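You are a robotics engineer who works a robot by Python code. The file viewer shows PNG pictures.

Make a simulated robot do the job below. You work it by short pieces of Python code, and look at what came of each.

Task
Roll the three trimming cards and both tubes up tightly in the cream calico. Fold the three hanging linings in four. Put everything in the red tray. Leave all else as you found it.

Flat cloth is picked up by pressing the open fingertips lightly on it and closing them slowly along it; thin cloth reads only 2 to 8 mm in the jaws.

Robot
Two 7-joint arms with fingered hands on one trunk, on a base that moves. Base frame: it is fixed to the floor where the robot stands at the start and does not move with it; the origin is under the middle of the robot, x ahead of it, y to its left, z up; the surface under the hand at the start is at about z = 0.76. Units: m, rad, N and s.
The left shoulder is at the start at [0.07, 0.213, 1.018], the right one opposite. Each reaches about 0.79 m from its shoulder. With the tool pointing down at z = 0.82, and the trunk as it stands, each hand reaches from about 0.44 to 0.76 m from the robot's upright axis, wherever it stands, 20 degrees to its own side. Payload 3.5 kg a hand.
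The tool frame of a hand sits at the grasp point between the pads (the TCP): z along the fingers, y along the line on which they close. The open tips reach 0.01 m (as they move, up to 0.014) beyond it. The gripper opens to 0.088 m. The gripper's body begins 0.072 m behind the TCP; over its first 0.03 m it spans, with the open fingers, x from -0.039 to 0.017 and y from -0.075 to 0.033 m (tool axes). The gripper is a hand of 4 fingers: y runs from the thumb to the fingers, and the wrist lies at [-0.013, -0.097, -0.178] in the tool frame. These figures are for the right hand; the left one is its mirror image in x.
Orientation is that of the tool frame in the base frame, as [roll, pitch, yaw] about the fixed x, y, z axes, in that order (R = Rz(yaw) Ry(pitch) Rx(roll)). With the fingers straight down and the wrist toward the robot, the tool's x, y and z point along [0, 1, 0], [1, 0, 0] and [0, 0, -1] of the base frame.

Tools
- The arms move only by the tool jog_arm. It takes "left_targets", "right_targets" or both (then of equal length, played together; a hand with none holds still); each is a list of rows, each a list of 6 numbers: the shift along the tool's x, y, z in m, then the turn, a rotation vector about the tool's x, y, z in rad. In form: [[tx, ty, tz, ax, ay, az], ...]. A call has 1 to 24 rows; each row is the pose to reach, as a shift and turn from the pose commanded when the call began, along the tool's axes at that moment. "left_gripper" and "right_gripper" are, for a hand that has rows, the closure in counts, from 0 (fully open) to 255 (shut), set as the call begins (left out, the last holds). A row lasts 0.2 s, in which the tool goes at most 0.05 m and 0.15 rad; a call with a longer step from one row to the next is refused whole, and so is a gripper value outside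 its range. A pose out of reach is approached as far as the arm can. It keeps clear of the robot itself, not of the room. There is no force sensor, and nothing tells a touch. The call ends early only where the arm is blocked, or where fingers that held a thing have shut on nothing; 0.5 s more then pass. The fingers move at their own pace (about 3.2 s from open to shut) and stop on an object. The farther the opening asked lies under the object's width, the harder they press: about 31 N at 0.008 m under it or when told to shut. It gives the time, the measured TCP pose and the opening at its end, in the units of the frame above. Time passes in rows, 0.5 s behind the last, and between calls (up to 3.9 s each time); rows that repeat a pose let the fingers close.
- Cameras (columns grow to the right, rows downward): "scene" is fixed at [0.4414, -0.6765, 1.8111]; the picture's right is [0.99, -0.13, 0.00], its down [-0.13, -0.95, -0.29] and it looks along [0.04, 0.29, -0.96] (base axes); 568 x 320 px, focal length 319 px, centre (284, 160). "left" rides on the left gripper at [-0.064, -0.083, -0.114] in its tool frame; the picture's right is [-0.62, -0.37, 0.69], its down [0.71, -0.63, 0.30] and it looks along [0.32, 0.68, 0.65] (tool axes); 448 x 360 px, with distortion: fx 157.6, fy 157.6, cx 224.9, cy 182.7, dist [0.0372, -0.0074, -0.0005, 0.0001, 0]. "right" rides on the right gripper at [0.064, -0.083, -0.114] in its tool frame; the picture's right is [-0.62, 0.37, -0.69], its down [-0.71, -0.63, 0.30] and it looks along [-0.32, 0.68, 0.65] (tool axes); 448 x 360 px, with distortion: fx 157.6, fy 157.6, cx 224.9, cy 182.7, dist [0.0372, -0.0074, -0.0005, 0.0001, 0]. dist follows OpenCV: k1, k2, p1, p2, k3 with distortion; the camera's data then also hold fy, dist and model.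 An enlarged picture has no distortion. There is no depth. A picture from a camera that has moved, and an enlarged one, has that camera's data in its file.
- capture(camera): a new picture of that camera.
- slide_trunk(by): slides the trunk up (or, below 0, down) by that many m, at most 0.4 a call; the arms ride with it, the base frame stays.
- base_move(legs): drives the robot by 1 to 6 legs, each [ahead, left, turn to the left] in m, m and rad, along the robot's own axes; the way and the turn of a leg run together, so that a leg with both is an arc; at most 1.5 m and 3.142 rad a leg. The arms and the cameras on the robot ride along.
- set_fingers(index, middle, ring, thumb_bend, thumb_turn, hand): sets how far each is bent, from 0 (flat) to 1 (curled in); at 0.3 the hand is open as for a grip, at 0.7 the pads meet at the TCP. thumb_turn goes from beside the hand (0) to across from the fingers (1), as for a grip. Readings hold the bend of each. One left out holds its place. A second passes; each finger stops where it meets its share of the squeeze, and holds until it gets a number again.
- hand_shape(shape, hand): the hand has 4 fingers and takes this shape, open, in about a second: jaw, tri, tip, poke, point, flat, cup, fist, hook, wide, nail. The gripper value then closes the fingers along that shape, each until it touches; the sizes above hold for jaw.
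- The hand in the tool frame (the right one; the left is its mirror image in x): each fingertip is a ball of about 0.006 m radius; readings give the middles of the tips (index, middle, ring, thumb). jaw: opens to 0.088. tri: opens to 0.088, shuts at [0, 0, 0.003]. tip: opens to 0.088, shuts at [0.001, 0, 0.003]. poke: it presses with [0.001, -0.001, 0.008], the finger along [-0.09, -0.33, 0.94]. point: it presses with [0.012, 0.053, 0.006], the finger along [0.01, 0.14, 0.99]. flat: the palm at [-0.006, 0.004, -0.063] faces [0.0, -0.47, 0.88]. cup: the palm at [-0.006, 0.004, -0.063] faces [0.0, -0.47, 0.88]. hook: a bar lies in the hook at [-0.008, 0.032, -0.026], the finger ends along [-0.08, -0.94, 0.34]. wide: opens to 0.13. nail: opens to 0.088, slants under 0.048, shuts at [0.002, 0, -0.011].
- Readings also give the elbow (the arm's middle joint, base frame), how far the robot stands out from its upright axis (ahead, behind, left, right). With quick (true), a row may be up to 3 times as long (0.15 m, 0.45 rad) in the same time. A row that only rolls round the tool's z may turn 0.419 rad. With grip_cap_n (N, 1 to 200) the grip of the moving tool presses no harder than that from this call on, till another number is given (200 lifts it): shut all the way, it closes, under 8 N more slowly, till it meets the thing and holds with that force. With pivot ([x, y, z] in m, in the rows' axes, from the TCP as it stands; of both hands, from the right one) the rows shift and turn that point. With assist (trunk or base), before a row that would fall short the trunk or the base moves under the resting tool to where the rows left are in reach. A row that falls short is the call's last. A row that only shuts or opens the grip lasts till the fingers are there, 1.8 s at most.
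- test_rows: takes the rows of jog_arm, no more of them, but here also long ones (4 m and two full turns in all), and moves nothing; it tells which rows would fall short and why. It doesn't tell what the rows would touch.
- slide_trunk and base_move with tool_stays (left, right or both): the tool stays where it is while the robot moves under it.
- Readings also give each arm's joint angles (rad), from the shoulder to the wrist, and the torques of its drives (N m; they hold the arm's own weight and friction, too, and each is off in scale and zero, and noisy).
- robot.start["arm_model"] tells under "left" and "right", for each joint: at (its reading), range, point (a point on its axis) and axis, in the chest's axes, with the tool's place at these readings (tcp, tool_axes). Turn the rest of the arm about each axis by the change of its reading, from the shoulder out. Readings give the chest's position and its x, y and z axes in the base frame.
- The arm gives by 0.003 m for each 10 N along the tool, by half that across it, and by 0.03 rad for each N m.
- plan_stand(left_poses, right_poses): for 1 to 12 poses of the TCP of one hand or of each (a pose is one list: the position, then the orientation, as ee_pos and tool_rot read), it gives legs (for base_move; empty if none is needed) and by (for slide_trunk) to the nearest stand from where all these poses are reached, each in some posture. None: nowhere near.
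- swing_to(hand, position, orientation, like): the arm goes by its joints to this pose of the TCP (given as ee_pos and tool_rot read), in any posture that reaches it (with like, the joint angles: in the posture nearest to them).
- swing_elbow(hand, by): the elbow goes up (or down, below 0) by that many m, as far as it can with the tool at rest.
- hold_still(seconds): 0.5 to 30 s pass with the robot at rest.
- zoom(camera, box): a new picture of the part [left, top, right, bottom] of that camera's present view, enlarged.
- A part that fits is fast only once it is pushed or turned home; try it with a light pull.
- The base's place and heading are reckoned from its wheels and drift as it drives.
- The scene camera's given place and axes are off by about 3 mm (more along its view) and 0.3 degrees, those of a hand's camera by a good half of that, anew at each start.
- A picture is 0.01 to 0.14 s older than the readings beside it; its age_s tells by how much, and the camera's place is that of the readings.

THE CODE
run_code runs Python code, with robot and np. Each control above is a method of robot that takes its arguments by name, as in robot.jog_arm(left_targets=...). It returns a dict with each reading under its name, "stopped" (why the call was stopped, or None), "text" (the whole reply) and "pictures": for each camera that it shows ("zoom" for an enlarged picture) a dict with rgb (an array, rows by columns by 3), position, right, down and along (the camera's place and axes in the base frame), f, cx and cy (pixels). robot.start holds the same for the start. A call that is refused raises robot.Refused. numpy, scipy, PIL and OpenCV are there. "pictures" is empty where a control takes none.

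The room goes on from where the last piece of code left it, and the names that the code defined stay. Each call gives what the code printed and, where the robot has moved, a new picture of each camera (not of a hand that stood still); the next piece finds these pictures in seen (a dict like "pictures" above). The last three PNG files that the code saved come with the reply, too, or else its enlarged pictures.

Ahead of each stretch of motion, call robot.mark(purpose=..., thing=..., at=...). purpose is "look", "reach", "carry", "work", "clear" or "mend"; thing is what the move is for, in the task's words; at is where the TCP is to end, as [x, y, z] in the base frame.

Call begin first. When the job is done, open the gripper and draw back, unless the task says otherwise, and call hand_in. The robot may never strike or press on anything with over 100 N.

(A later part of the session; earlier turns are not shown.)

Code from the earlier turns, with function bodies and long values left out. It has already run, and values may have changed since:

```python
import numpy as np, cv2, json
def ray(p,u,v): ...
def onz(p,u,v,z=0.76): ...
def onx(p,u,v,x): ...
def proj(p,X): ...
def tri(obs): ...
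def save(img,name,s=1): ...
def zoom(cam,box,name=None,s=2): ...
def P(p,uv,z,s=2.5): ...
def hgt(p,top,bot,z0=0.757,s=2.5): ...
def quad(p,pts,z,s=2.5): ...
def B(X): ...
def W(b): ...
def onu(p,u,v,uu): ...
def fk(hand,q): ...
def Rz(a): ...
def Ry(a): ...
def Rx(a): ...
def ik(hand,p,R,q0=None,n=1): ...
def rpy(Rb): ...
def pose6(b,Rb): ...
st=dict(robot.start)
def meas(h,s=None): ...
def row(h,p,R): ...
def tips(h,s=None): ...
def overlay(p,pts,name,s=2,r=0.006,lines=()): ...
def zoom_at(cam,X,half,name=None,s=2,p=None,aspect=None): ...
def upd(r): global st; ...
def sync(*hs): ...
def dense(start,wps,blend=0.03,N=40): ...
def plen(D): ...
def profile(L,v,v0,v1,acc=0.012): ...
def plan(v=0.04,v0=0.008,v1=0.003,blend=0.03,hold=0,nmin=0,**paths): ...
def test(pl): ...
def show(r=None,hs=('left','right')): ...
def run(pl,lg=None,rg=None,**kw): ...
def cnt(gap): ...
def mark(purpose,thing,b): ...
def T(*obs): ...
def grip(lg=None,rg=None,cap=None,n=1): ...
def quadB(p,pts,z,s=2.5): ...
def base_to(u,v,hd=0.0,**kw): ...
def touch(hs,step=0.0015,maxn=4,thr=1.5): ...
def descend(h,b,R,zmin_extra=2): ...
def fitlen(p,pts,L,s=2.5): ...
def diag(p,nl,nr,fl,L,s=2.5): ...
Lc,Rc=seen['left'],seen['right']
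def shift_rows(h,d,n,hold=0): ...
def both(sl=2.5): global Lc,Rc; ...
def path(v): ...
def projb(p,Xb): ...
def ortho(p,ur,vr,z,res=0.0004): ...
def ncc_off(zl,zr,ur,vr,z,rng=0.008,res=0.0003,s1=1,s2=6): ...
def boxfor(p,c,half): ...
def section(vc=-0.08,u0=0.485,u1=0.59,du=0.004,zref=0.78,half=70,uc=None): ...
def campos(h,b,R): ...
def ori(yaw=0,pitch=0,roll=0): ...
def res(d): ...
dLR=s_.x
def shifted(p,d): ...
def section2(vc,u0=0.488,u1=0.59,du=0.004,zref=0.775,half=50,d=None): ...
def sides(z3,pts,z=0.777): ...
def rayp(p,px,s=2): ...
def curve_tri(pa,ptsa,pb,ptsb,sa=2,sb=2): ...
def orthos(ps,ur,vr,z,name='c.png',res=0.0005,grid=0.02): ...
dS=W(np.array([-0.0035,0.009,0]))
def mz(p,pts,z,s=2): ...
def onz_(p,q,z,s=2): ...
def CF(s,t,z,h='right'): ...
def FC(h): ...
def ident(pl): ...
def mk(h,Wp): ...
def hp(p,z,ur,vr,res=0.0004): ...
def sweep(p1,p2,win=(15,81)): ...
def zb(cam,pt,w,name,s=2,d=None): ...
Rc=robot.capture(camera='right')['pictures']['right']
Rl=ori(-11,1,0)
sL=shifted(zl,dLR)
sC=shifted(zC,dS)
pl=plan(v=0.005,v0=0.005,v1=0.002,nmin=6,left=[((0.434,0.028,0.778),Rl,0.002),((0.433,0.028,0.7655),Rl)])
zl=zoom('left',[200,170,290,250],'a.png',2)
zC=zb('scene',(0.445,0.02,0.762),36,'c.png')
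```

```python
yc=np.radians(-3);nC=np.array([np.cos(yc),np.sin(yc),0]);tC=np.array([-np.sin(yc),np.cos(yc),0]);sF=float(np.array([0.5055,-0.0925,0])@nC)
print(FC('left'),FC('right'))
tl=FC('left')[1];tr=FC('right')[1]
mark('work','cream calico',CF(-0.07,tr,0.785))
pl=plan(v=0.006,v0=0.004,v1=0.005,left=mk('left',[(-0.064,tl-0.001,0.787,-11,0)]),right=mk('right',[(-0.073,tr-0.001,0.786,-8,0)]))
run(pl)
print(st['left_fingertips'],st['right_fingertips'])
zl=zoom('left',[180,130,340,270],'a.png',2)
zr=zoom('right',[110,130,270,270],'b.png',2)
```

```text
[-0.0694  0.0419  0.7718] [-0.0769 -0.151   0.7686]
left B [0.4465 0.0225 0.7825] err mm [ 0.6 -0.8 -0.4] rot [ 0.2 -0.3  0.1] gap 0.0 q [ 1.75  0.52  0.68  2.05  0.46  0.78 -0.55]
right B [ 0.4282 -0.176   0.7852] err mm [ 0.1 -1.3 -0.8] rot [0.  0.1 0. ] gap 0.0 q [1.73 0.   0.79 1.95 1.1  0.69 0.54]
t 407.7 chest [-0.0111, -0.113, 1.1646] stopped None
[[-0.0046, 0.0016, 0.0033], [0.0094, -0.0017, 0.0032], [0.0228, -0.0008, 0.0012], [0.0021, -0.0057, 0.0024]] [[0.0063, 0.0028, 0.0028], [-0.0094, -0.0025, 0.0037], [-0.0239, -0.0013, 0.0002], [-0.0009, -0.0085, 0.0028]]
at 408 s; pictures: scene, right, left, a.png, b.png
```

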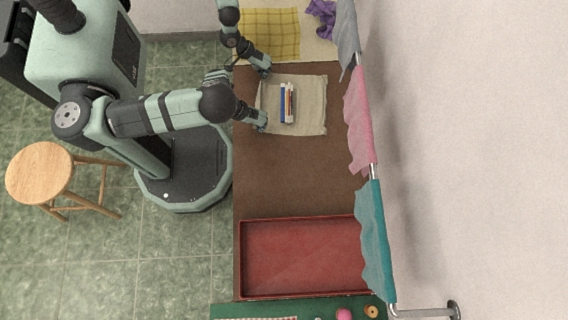

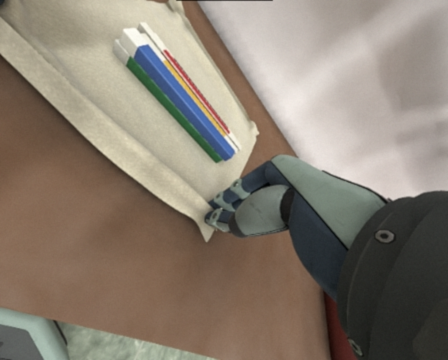

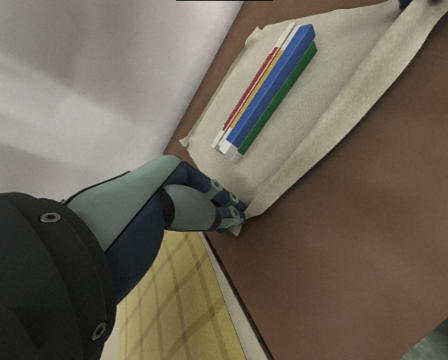

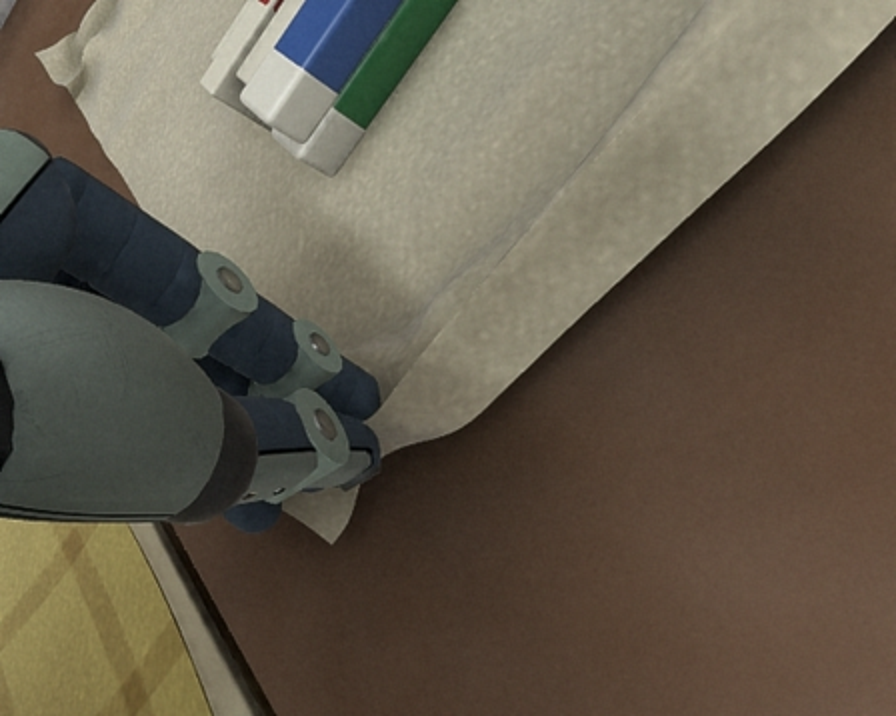

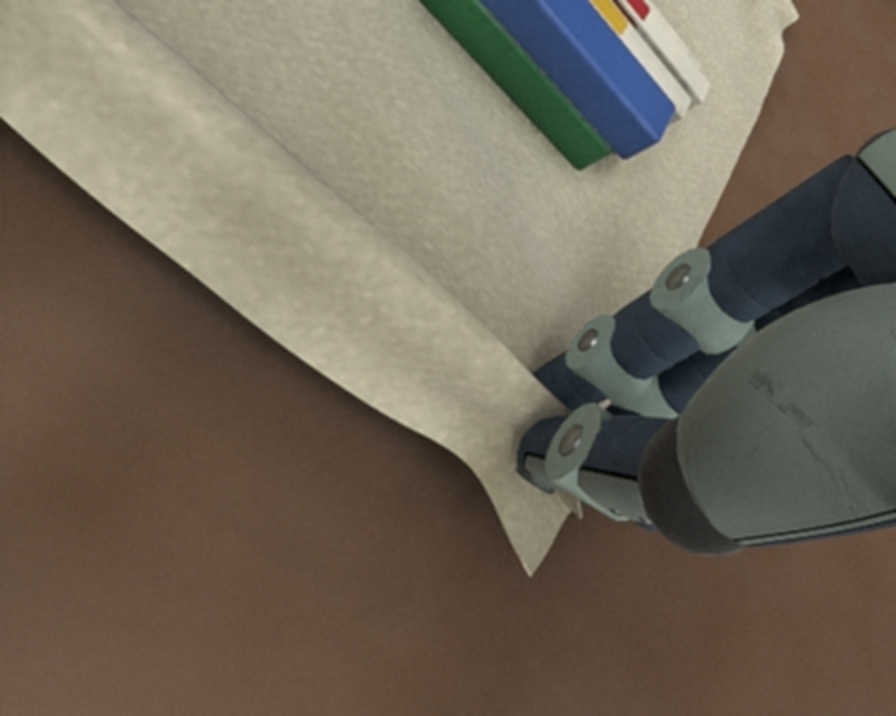

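```python
LW=[(-0.048,tl-0.003,0.808,-11,-4),(-0.022,tl-0.006,0.826,-11,-12),(0.0,tl-0.008,0.829,-11,-19),(0.022,tl-0.010,0.820,-11,-27),(0.038,tl-0.010,0.801,-11,-35)]
RW=[(-0.055,tr-0.003,0.814,-7,-4),(-0.026,tr-0.006,0.834,-5,-12),(0.0,tr-0.008,0.838,-4,-19),(0.026,tr-0.010,0.827,-3,-27),(0.045,tr-0.010,0.801,-2,-35)]
pl=plan(v=0.018,v0=0.006,v1=0.003,left=mk('left',LW),right=mk('right',RW))
r=test(pl);print(r['text'][:400],len(pl['left']))
if 'every row' in r['text']:
    mark('work','cream calico',CF(0.045,tr-0.01,0.801))
    run(pl)
    print(st['left_fingertips'],st['right_fingertips'])
    both();zs=zoom('scene',[232,55,342,145],'c.png',2)
```

```text
13 rows: every row is in reach
every row is in reach
left fingertips at the last pose, as now bent (base frame): [[0.545, -0.043, 0.793], [0.546, -0.028, 0.796], [0.551, -0.015, 0.797], [0.541, -0.034, 0.797]]
right fingertips at the last pose, as now bent (base frame): [[0.528, -0.23, 0.797], [0.522, -0.245, 0.799], [0.523, -0.26, 0.802], [0.519, -0.235, 0.803]] 13
left B [0.5479 0.009  0.7977] err mm [ 0.6 -0.   0.8] rot [-0.1 -0.4 -0. ] gap 0.0 q [ 1.66  0.04  0.7   0.92  0.83 -0.52 -0.7 ]
right B [ 0.5467 -0.191   0.7996] err mm [ 1.3 -1.2 -1.4] rot [-0.  -0.2  0.1] gap 0.0 q [ 1.65 -0.04  0.71  0.87  0.86 -0.54 -0.43]
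t 411.6 chest [-0.0102, -0.1137, 1.1656] stopped None
[[-0.0046, 0.0016, 0.0033], [0.0094, -0.0017, 0.0032], [0.0228, -0.0008, 0.0012], [0.0028, -0.0049, 0.0029]] [[0.0063, 0.0028, 0.0028], [-0.0094, -0.0025, 0.0037], [-0.023, -0.0024, -0.0002], [-0.0004, -0.0069, 0.0028]]
at 412 s; pictures: scene, right, left, a.png, b.png, c.png
```

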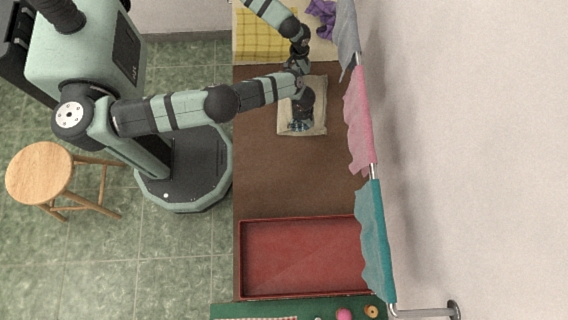

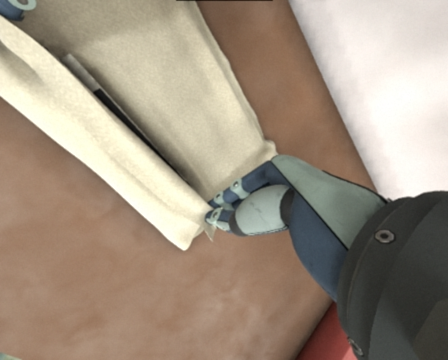

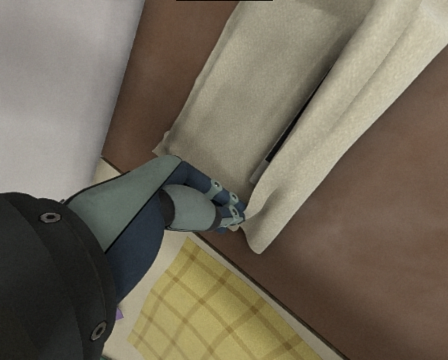

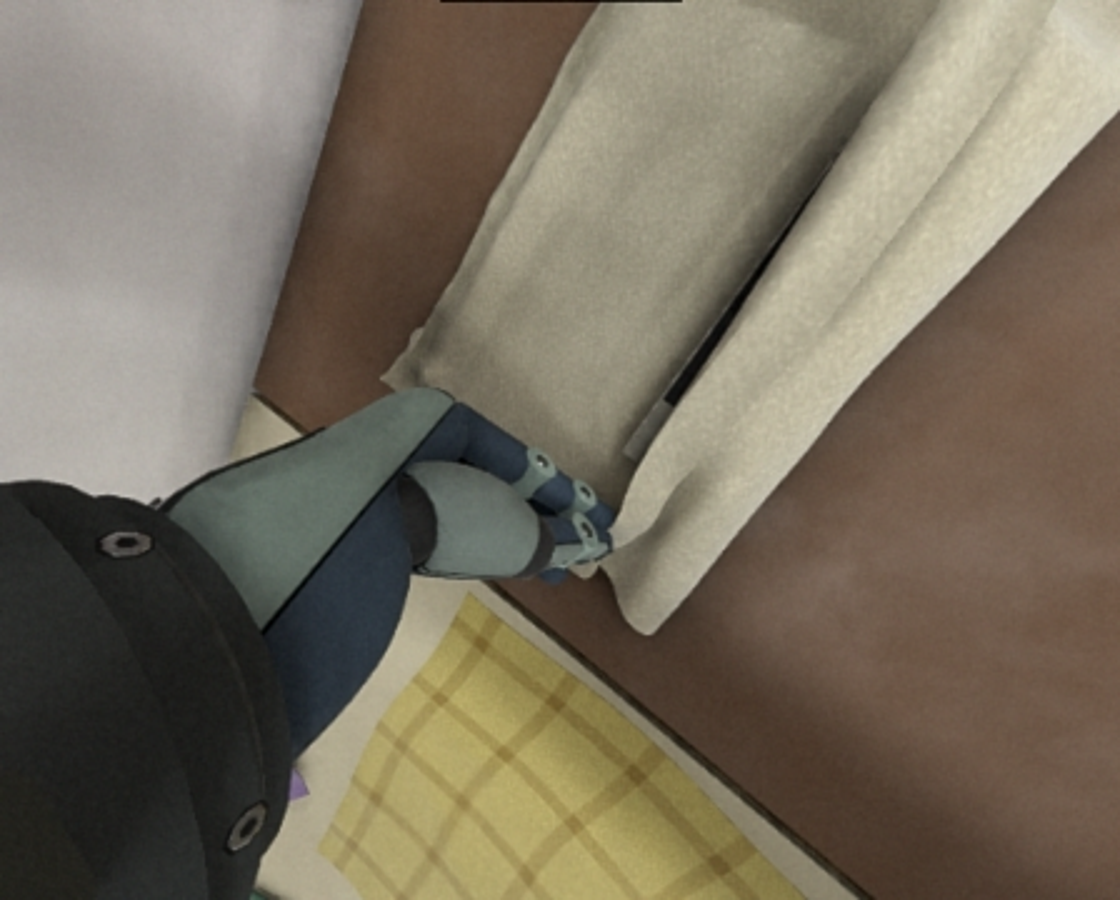

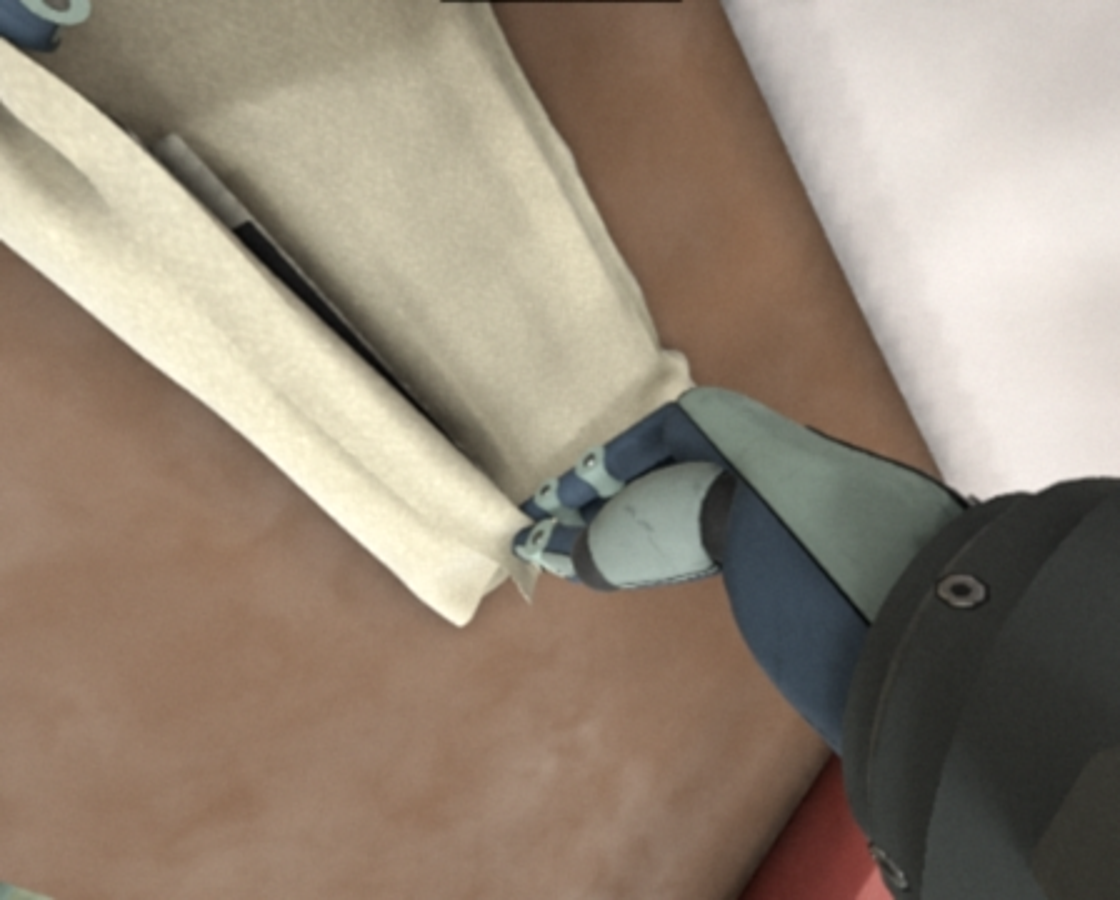

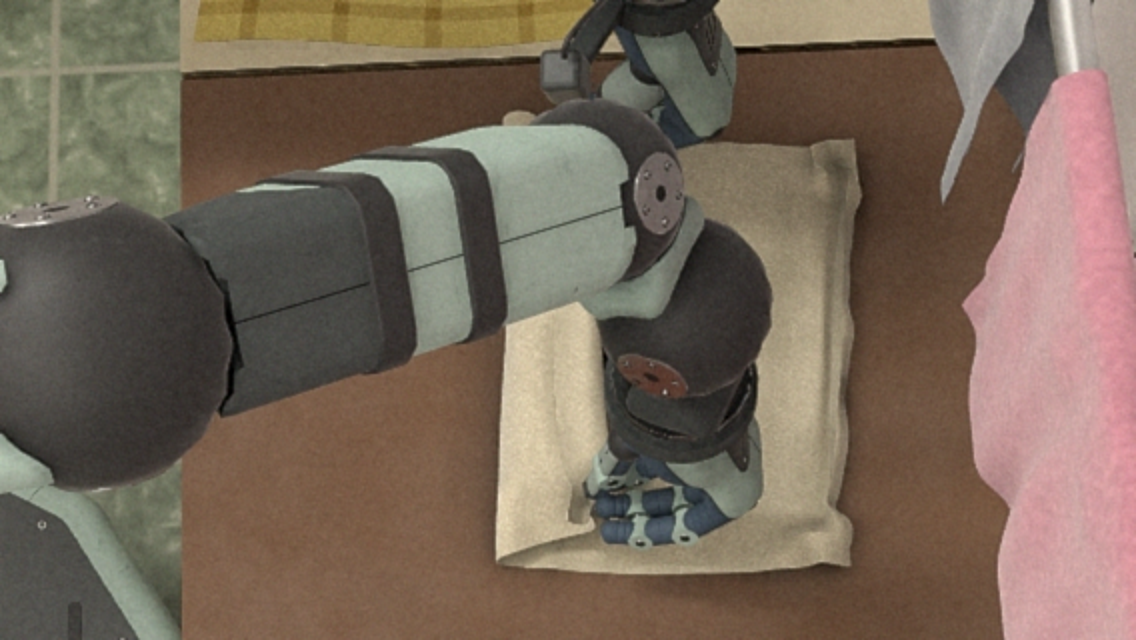

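```python
orthos([shifted(zs,dS),shifted(Lc,dLR),Rc],(0.46,0.64),(-0.25,0.07),0.775,res=0.0004,grid=0.01)
zA=zb('left',(0.545,-0.02,0.78),110,'a.png');zB=zb('right',(0.54,-0.04,0.78),110,'b.png')
```

```text
at 412 s; pictures: c.png, a.png, b.png
```

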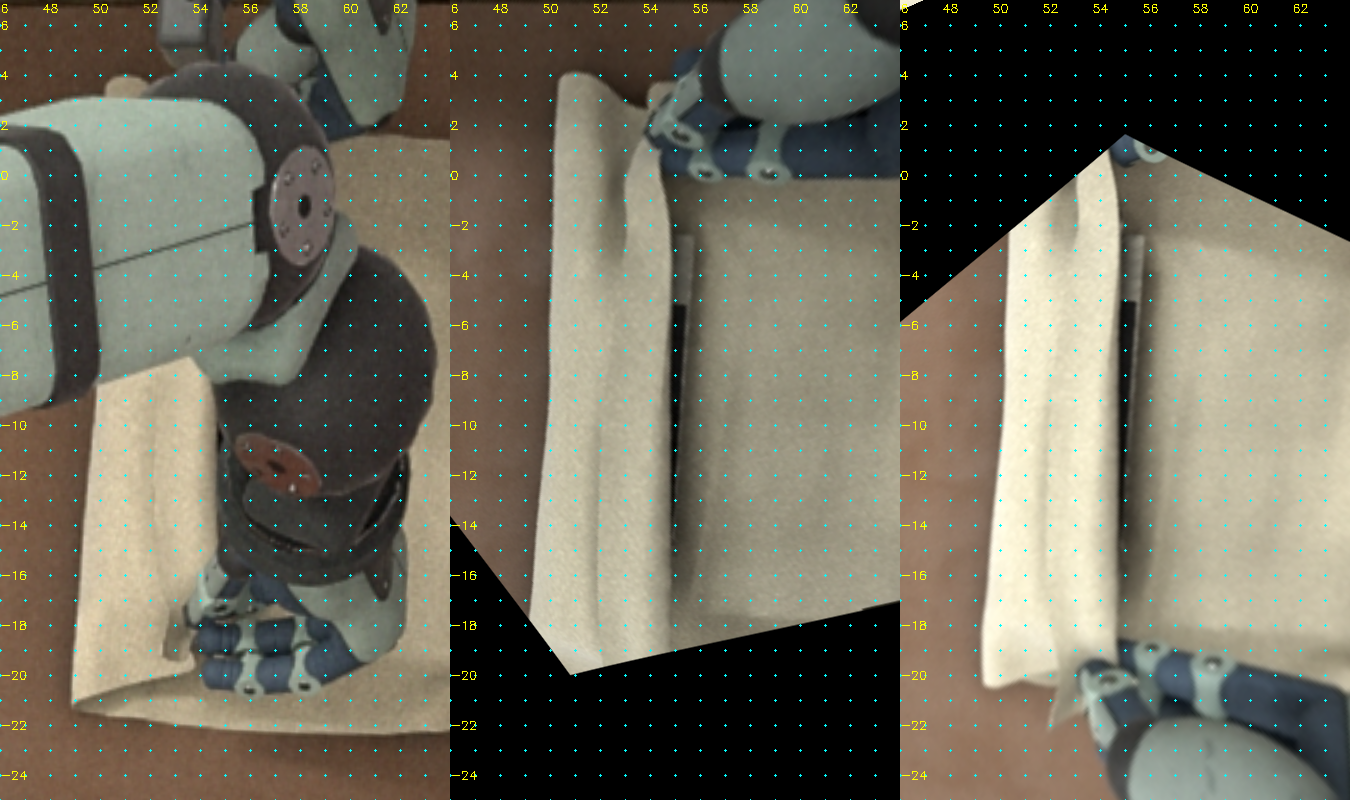

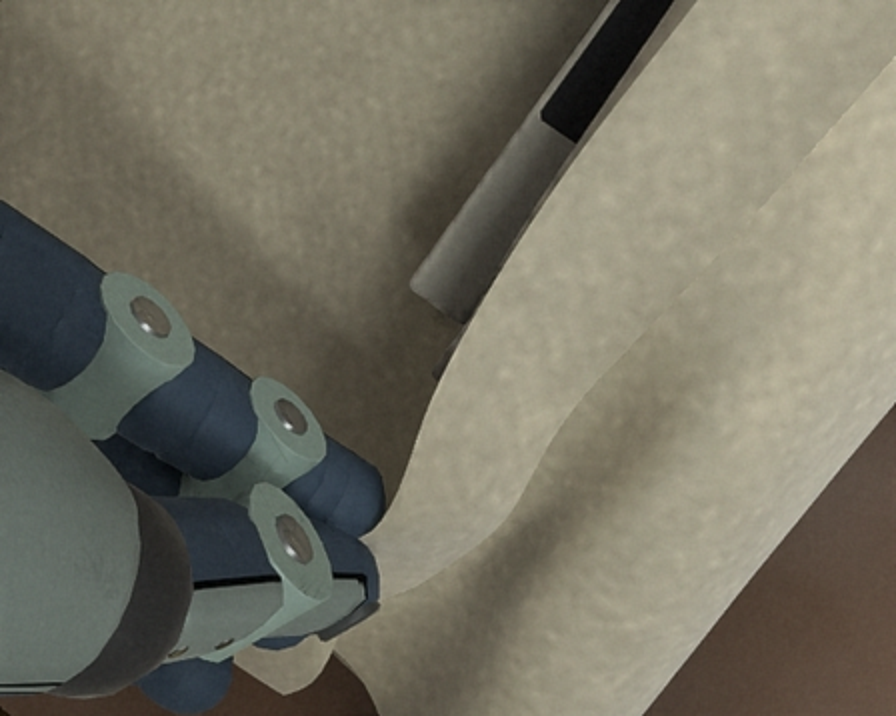

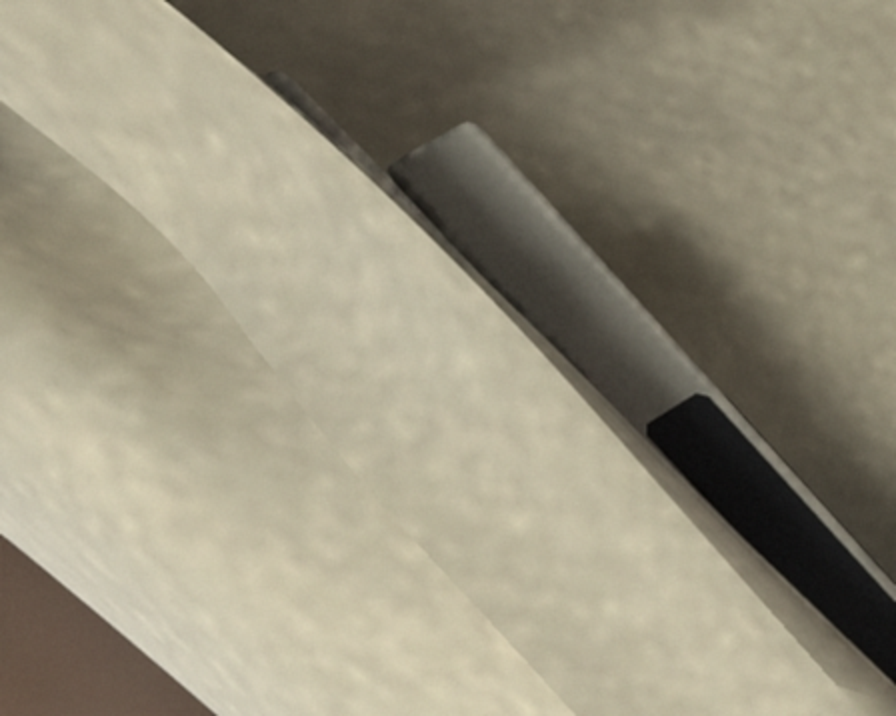

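```python
LW=[(0.046,tl-0.010,0.802,-11,-36),(0.050,tl-0.010,0.797,-11,-38)]
RW=[(0.053,tr-0.011,0.802,-2,-36),(0.057,tr-0.011,0.797,-2,-38)]
pl=plan(v=0.005,v0=0.004,v1=0.003,left=mk('left',LW),right=mk('right',RW))
r=test(pl);print(r['text'][:60],len(pl['left']))
run(pl)
both()
orthos([shifted(Lc,dLR),Rc],(0.46,0.64),(-0.25,0.07),0.775,res=0.0004,grid=0.01)
```

```text
4 rows: every row is in reach
every row is in reach
left fingertips at the last pose, as n 4
left B [0.5599 0.008  0.7932] err mm [ 0.5 -0.5  0.3] rot [ 0.3 -0.4 -0.1] gap 0.0 q [ 1.57 -0.09  0.55  0.63  0.82 -0.76 -0.74]
right B [ 0.5577 -0.1923  0.7965] err mm [ 0.3 -0.8 -0.5] rot [-0.  -0.2  0.1] gap 0.0 q [ 1.57 -0.15  0.56  0.61  0.84 -0.77 -0.47]
t 413.8 chest [-0.0102, -0.1137, 1.1656] stopped None
at 414 s; pictures: scene, right, left, a.png, b.png, c.png
```

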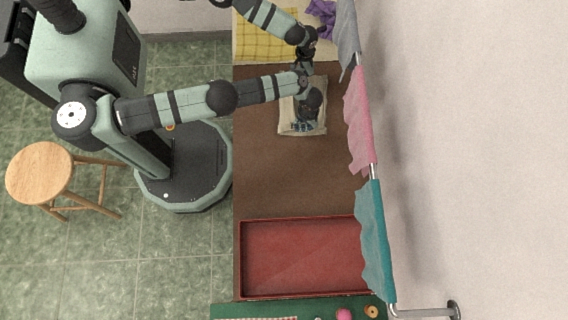

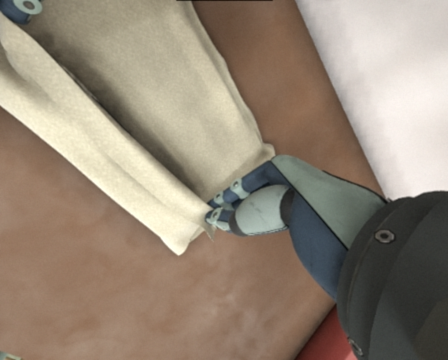

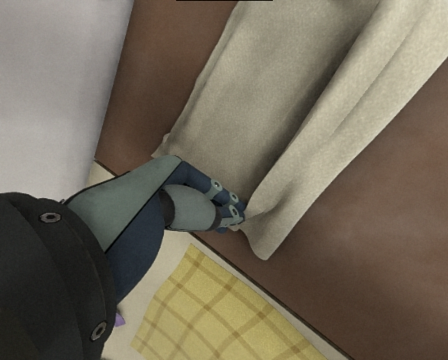

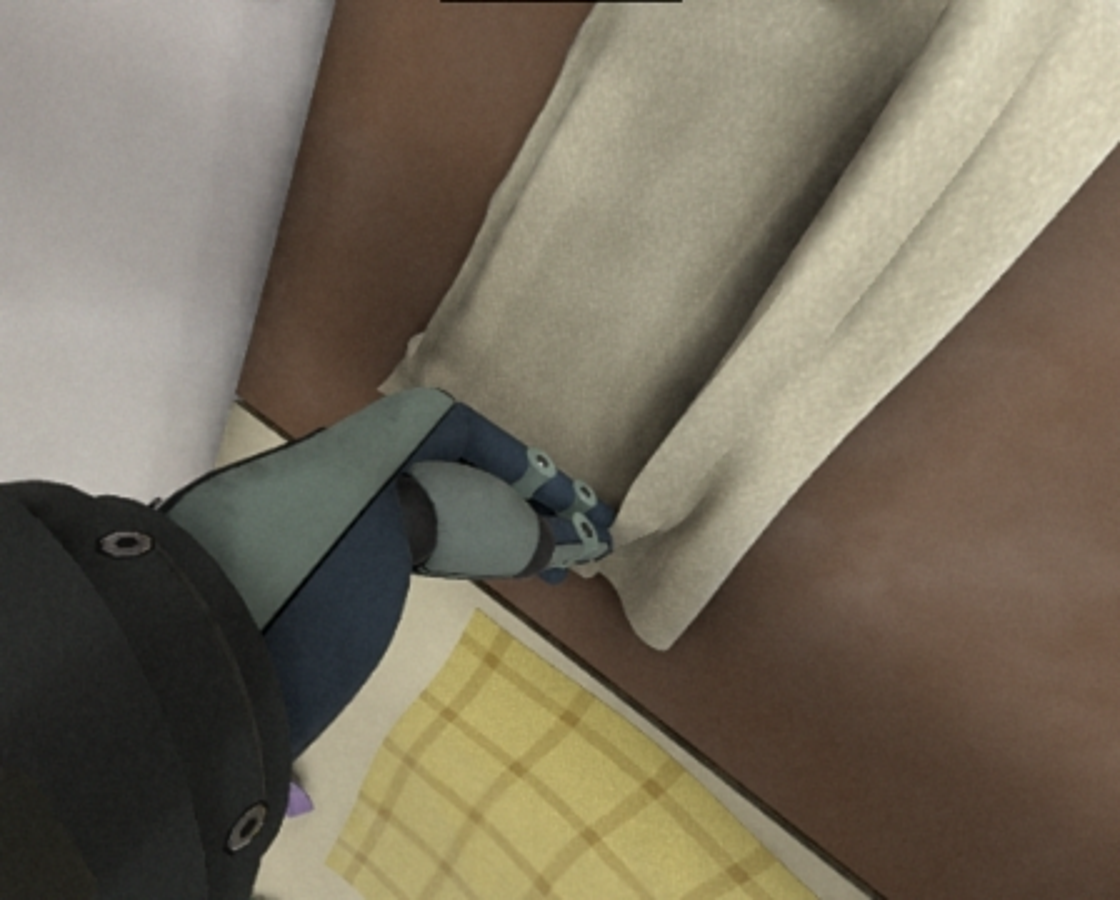

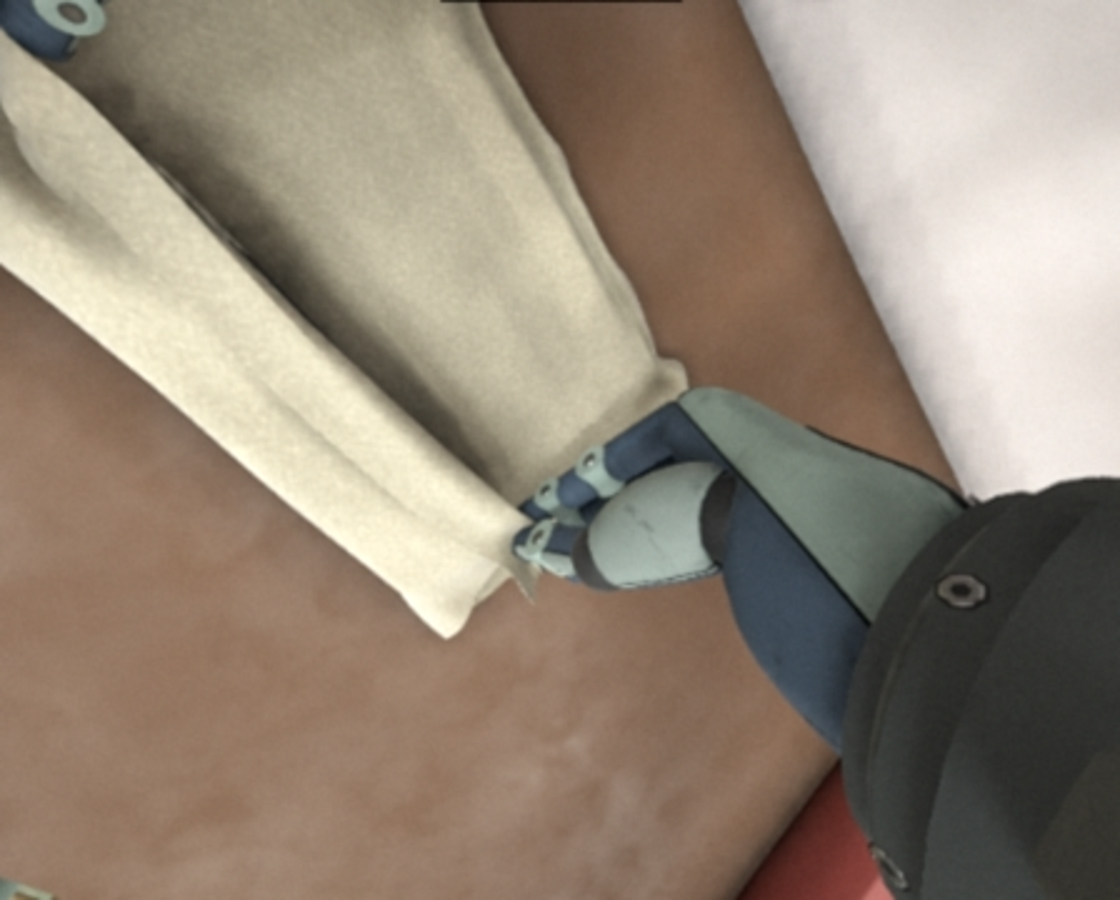

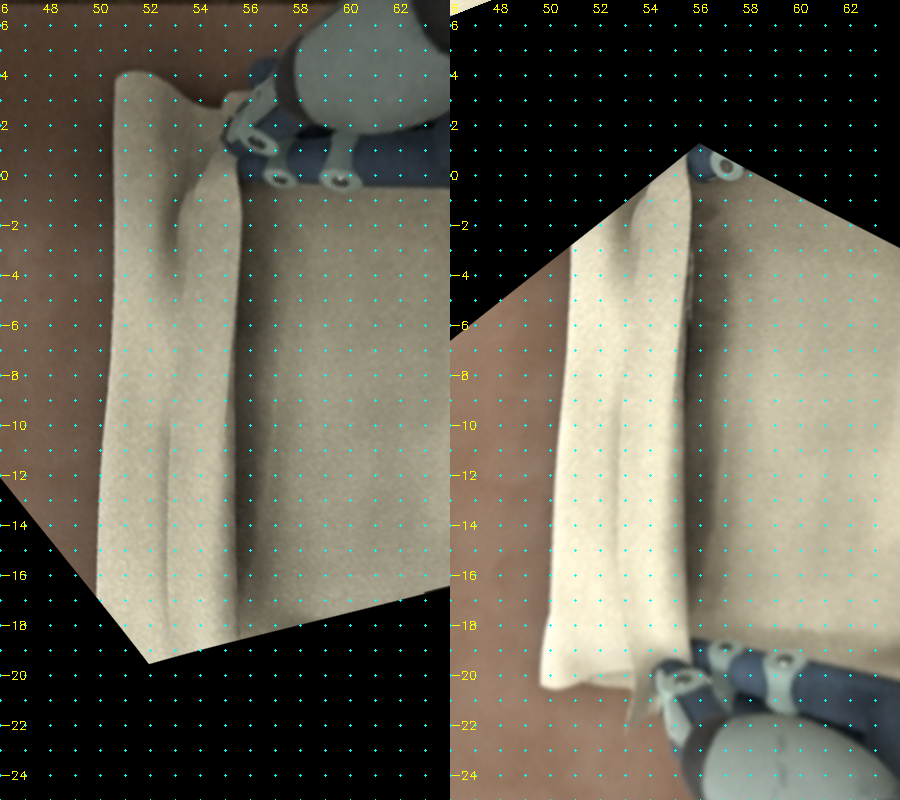

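```python
mark('clear','cream calico',(0.58,-0.195,0.825))
grip(lg=cnt(0.015),rg=cnt(0.015))
Rl=ori(-8,2,0);Rr=ori(-2,2,0)
pl=plan(v=0.03,v0=0.005,v1=0.006,left=[((0.578,0.011,0.818),ori(-11,-33,0),0.01),((0.63,0.008,0.825),ori(-9,-12,0),0.02),((0.668,0.005,0.797),Rl)],
        right=[((0.576,-0.196,0.821),ori(-2,-33,0),0.01),((0.622,-0.196,0.828),ori(-2,-12,0),0.02),((0.655,-0.196,0.80),Rr)])
r=test(pl);print(r['text'][:300],len(pl['right']))
if 'every row' in r['text']:
    mark('reach','cream calico',(0.655,-0.196,0.80))
    run(pl)
    both();zs=zoom('scene',[232,55,342,145])
    orthos([shifted(zs,dS),shifted(Lc,dLR),Rc],(0.48,0.71),(-0.25,0.07),0.762,res=0.0005,grid=0.01)
```

```text
left B [0.5598 0.0082 0.7932] err mm [ 0.5 -0.3  0.3] rot [ 0.3 -0.4 -0.1] gap 0.0148 q [ 1.57 -0.09  0.55  0.63  0.82 -0.76 -0.74]
right B [ 0.5574 -0.1921  0.7977] err mm [ 0.1 -0.7  0.7] rot [-0.  -0.2  0.1] gap 0.0151 q [ 1.57 -0.15  0.57  0.61  0.84 -0.77 -0.47]
t 414.8 chest [-0.0101, -0.1137, 1.1656] stopped None
  tips [[-0.0052, 0.0146, 0.0035], [0.0094, 0.0122, 0.0029], [0.023, 0.0138, -0.0002], [0.0005, -0.0145, 0.0034]] [0.63, 0.63, 0.64, 0.64, 1.0]
  tips [[0.0045, 0.014, 0.0027], [-0.0092, 0.0145, 0.0028], [-0.0231, 0.0131, 0.0005], [0.0, -0.0147, 0.002]] [0.63, 0.63, 0.63, 0.63, 1.0]
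10 rows: every row is in reach
every row is in reach
left fingertips at the last pose, as now bent (base frame): [[0.679, -0.06, 0.795], [0.681, -0.046, 0.795], [0.685, -0.033, 0.798], [0.653, -0.049, 0.794]]
right fingertips at the last pose, as now bent (base frame): [[0.65, -0.249, 0.797], [0.649, -0.263, 0.797], [0.646, -0.27 10
left B [0.6674 0.0054 0.7976] err mm [-0.6  0.4  0.6] rot [ 0.2 -0.1  0.1] gap 0.0146 q [ 1.59  0.2   0.82  1.01  0.45  0.13 -0.71]
right B [ 0.654  -0.198   0.8003] err mm [-1.  -2.   0.3] rot [ 0.1  0.1 -0. ] gap 0.0145 q [ 1.63  0.06  0.74  1.04  0.59  0.2  -0.37]
t 417.4 chest [-0.0103, -0.1137, 1.1651] stopped None
at 417 s; pictures: scene, right, left, a.png, b.png, c.png
```

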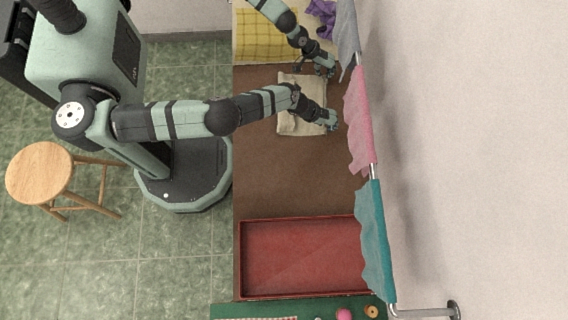

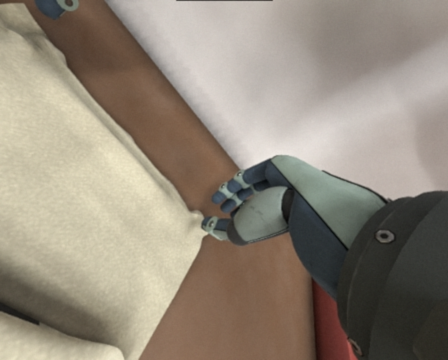

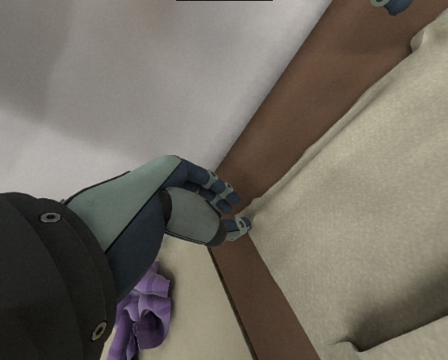

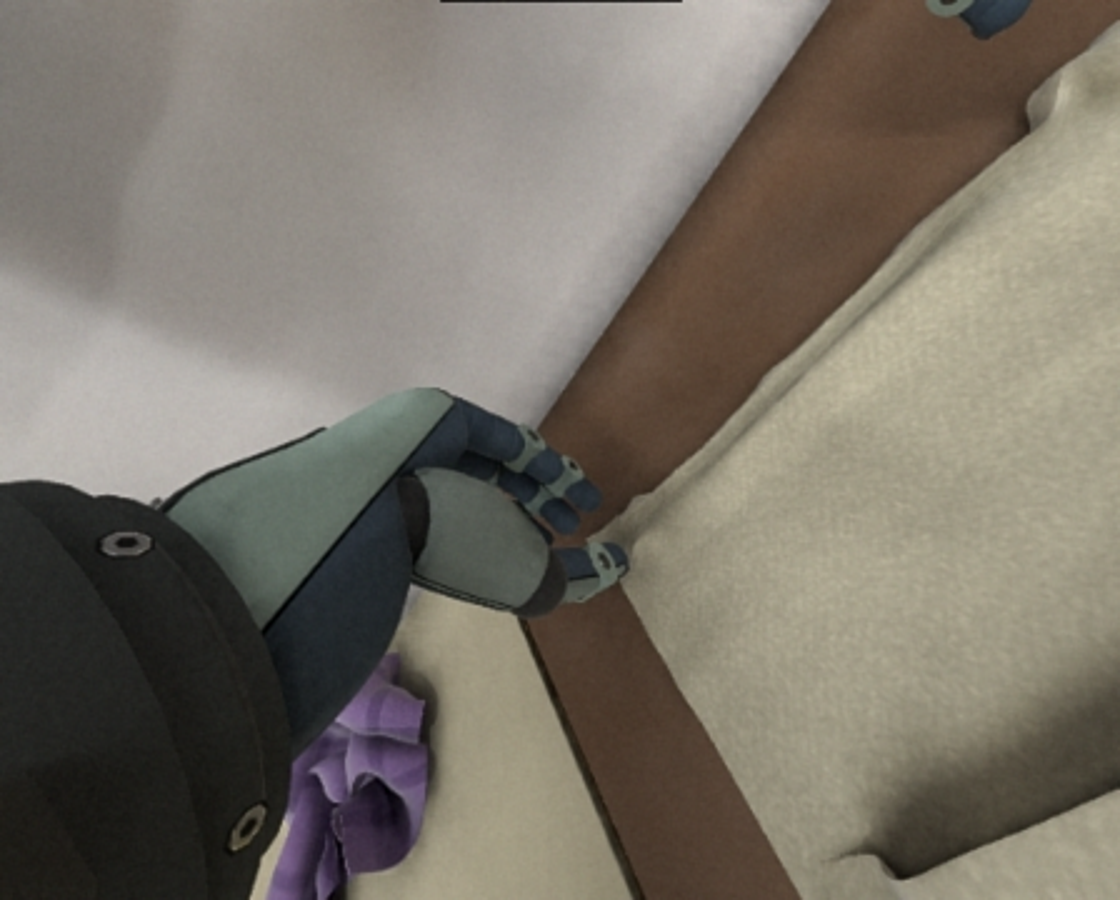

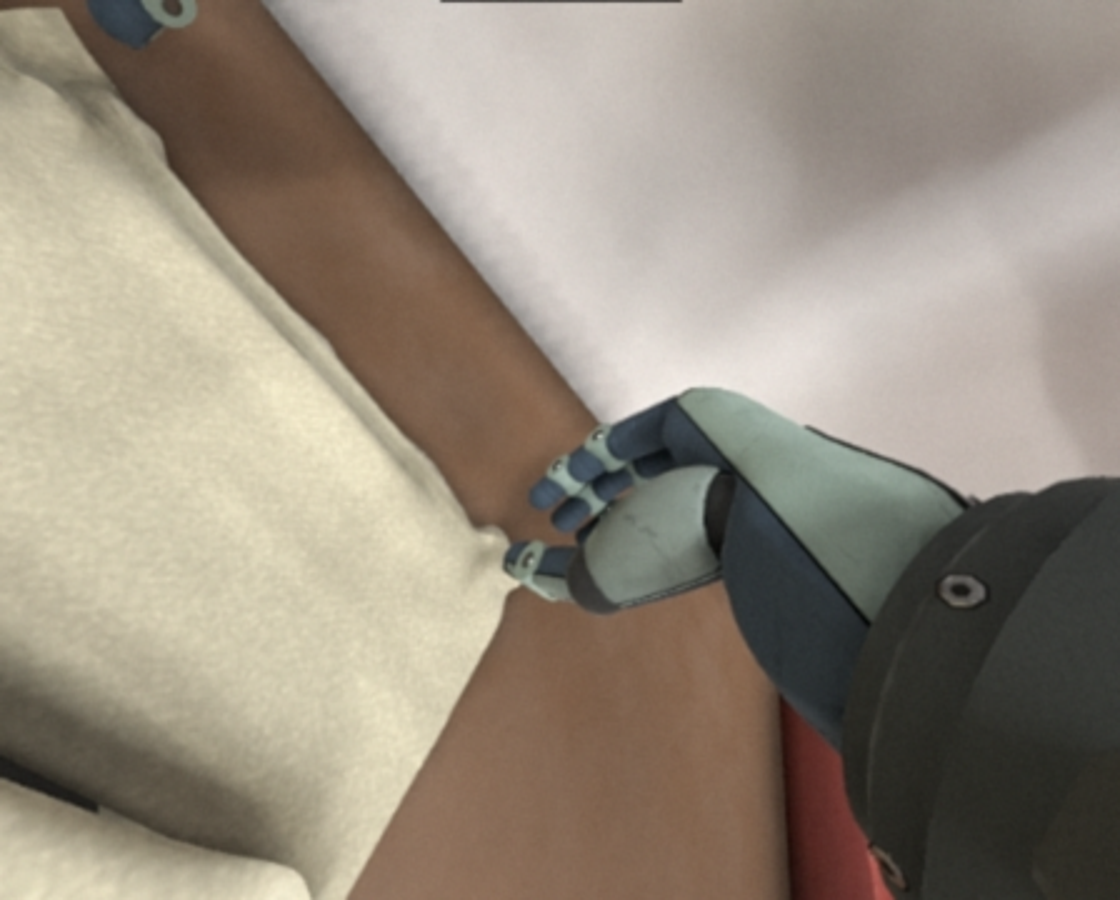

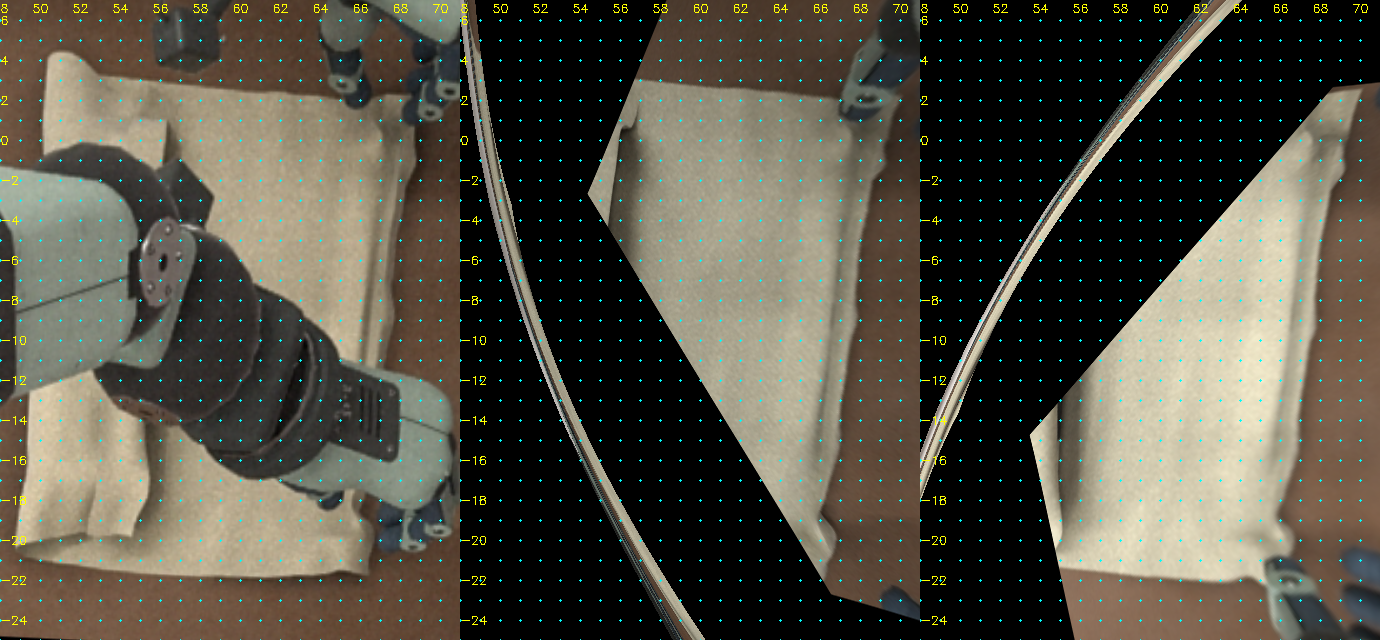

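```python
seen_scene=robot.capture(camera='scene')['pictures']['scene']
zA=zb('left',(0.68,-0.025,0.765),80,'a.png');zB=zb('right',(0.68,-0.015,0.765),70,'b.png');zC=zb('scene',(0.675,-0.015,0.765),36,'c.png')
```

```text
at 417 s; pictures: a.png, b.png, c.png
```

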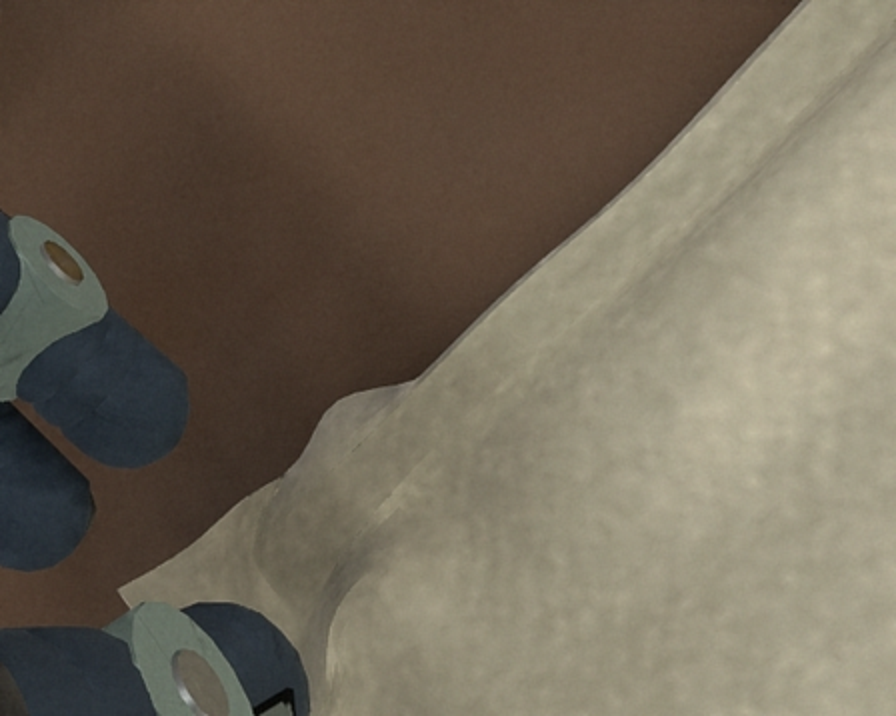

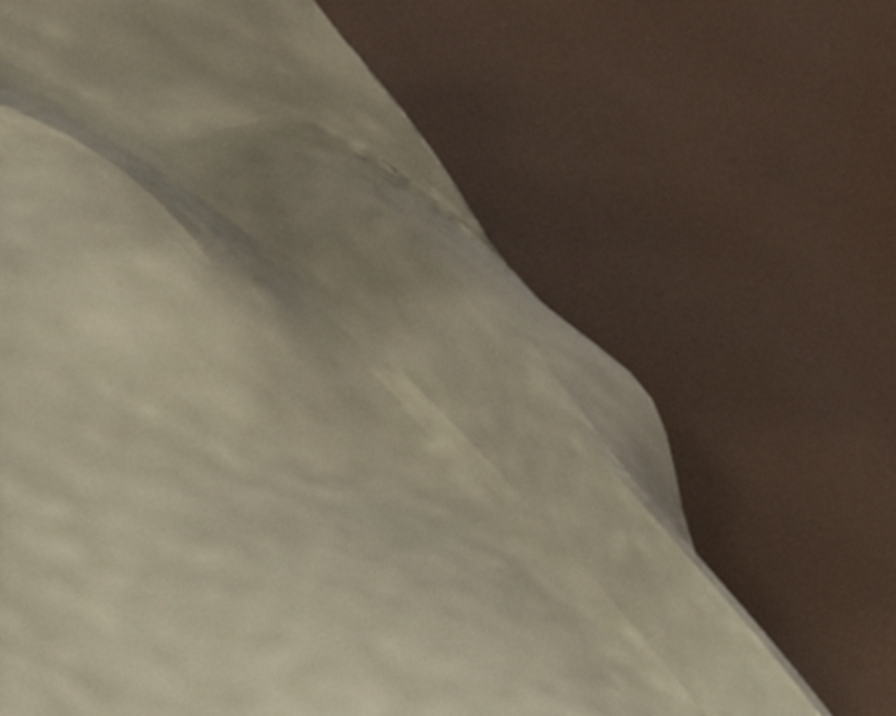

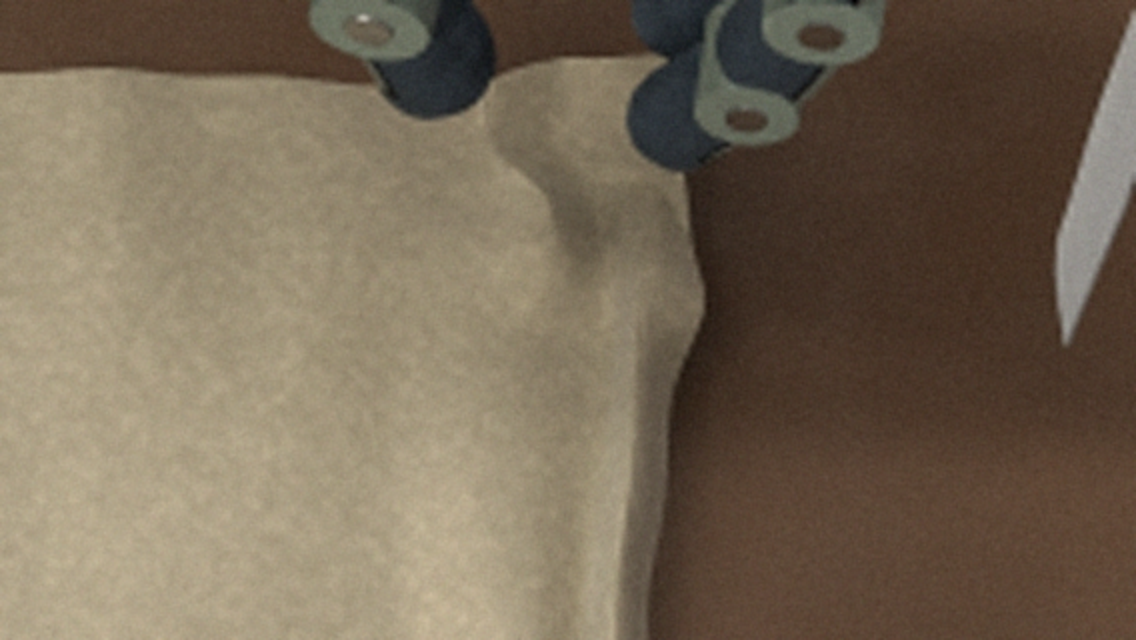

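```python
zA2=zb('left',(0.66,-0.18,0.765),70,'a.png');zB2=zb('right',(0.66,-0.18,0.765),70,'b.png');zC2=zb('scene',(0.66,-0.19,0.765),36,'c.png')
```

```text
at 417 s; pictures: a.png, b.png, c.png
```

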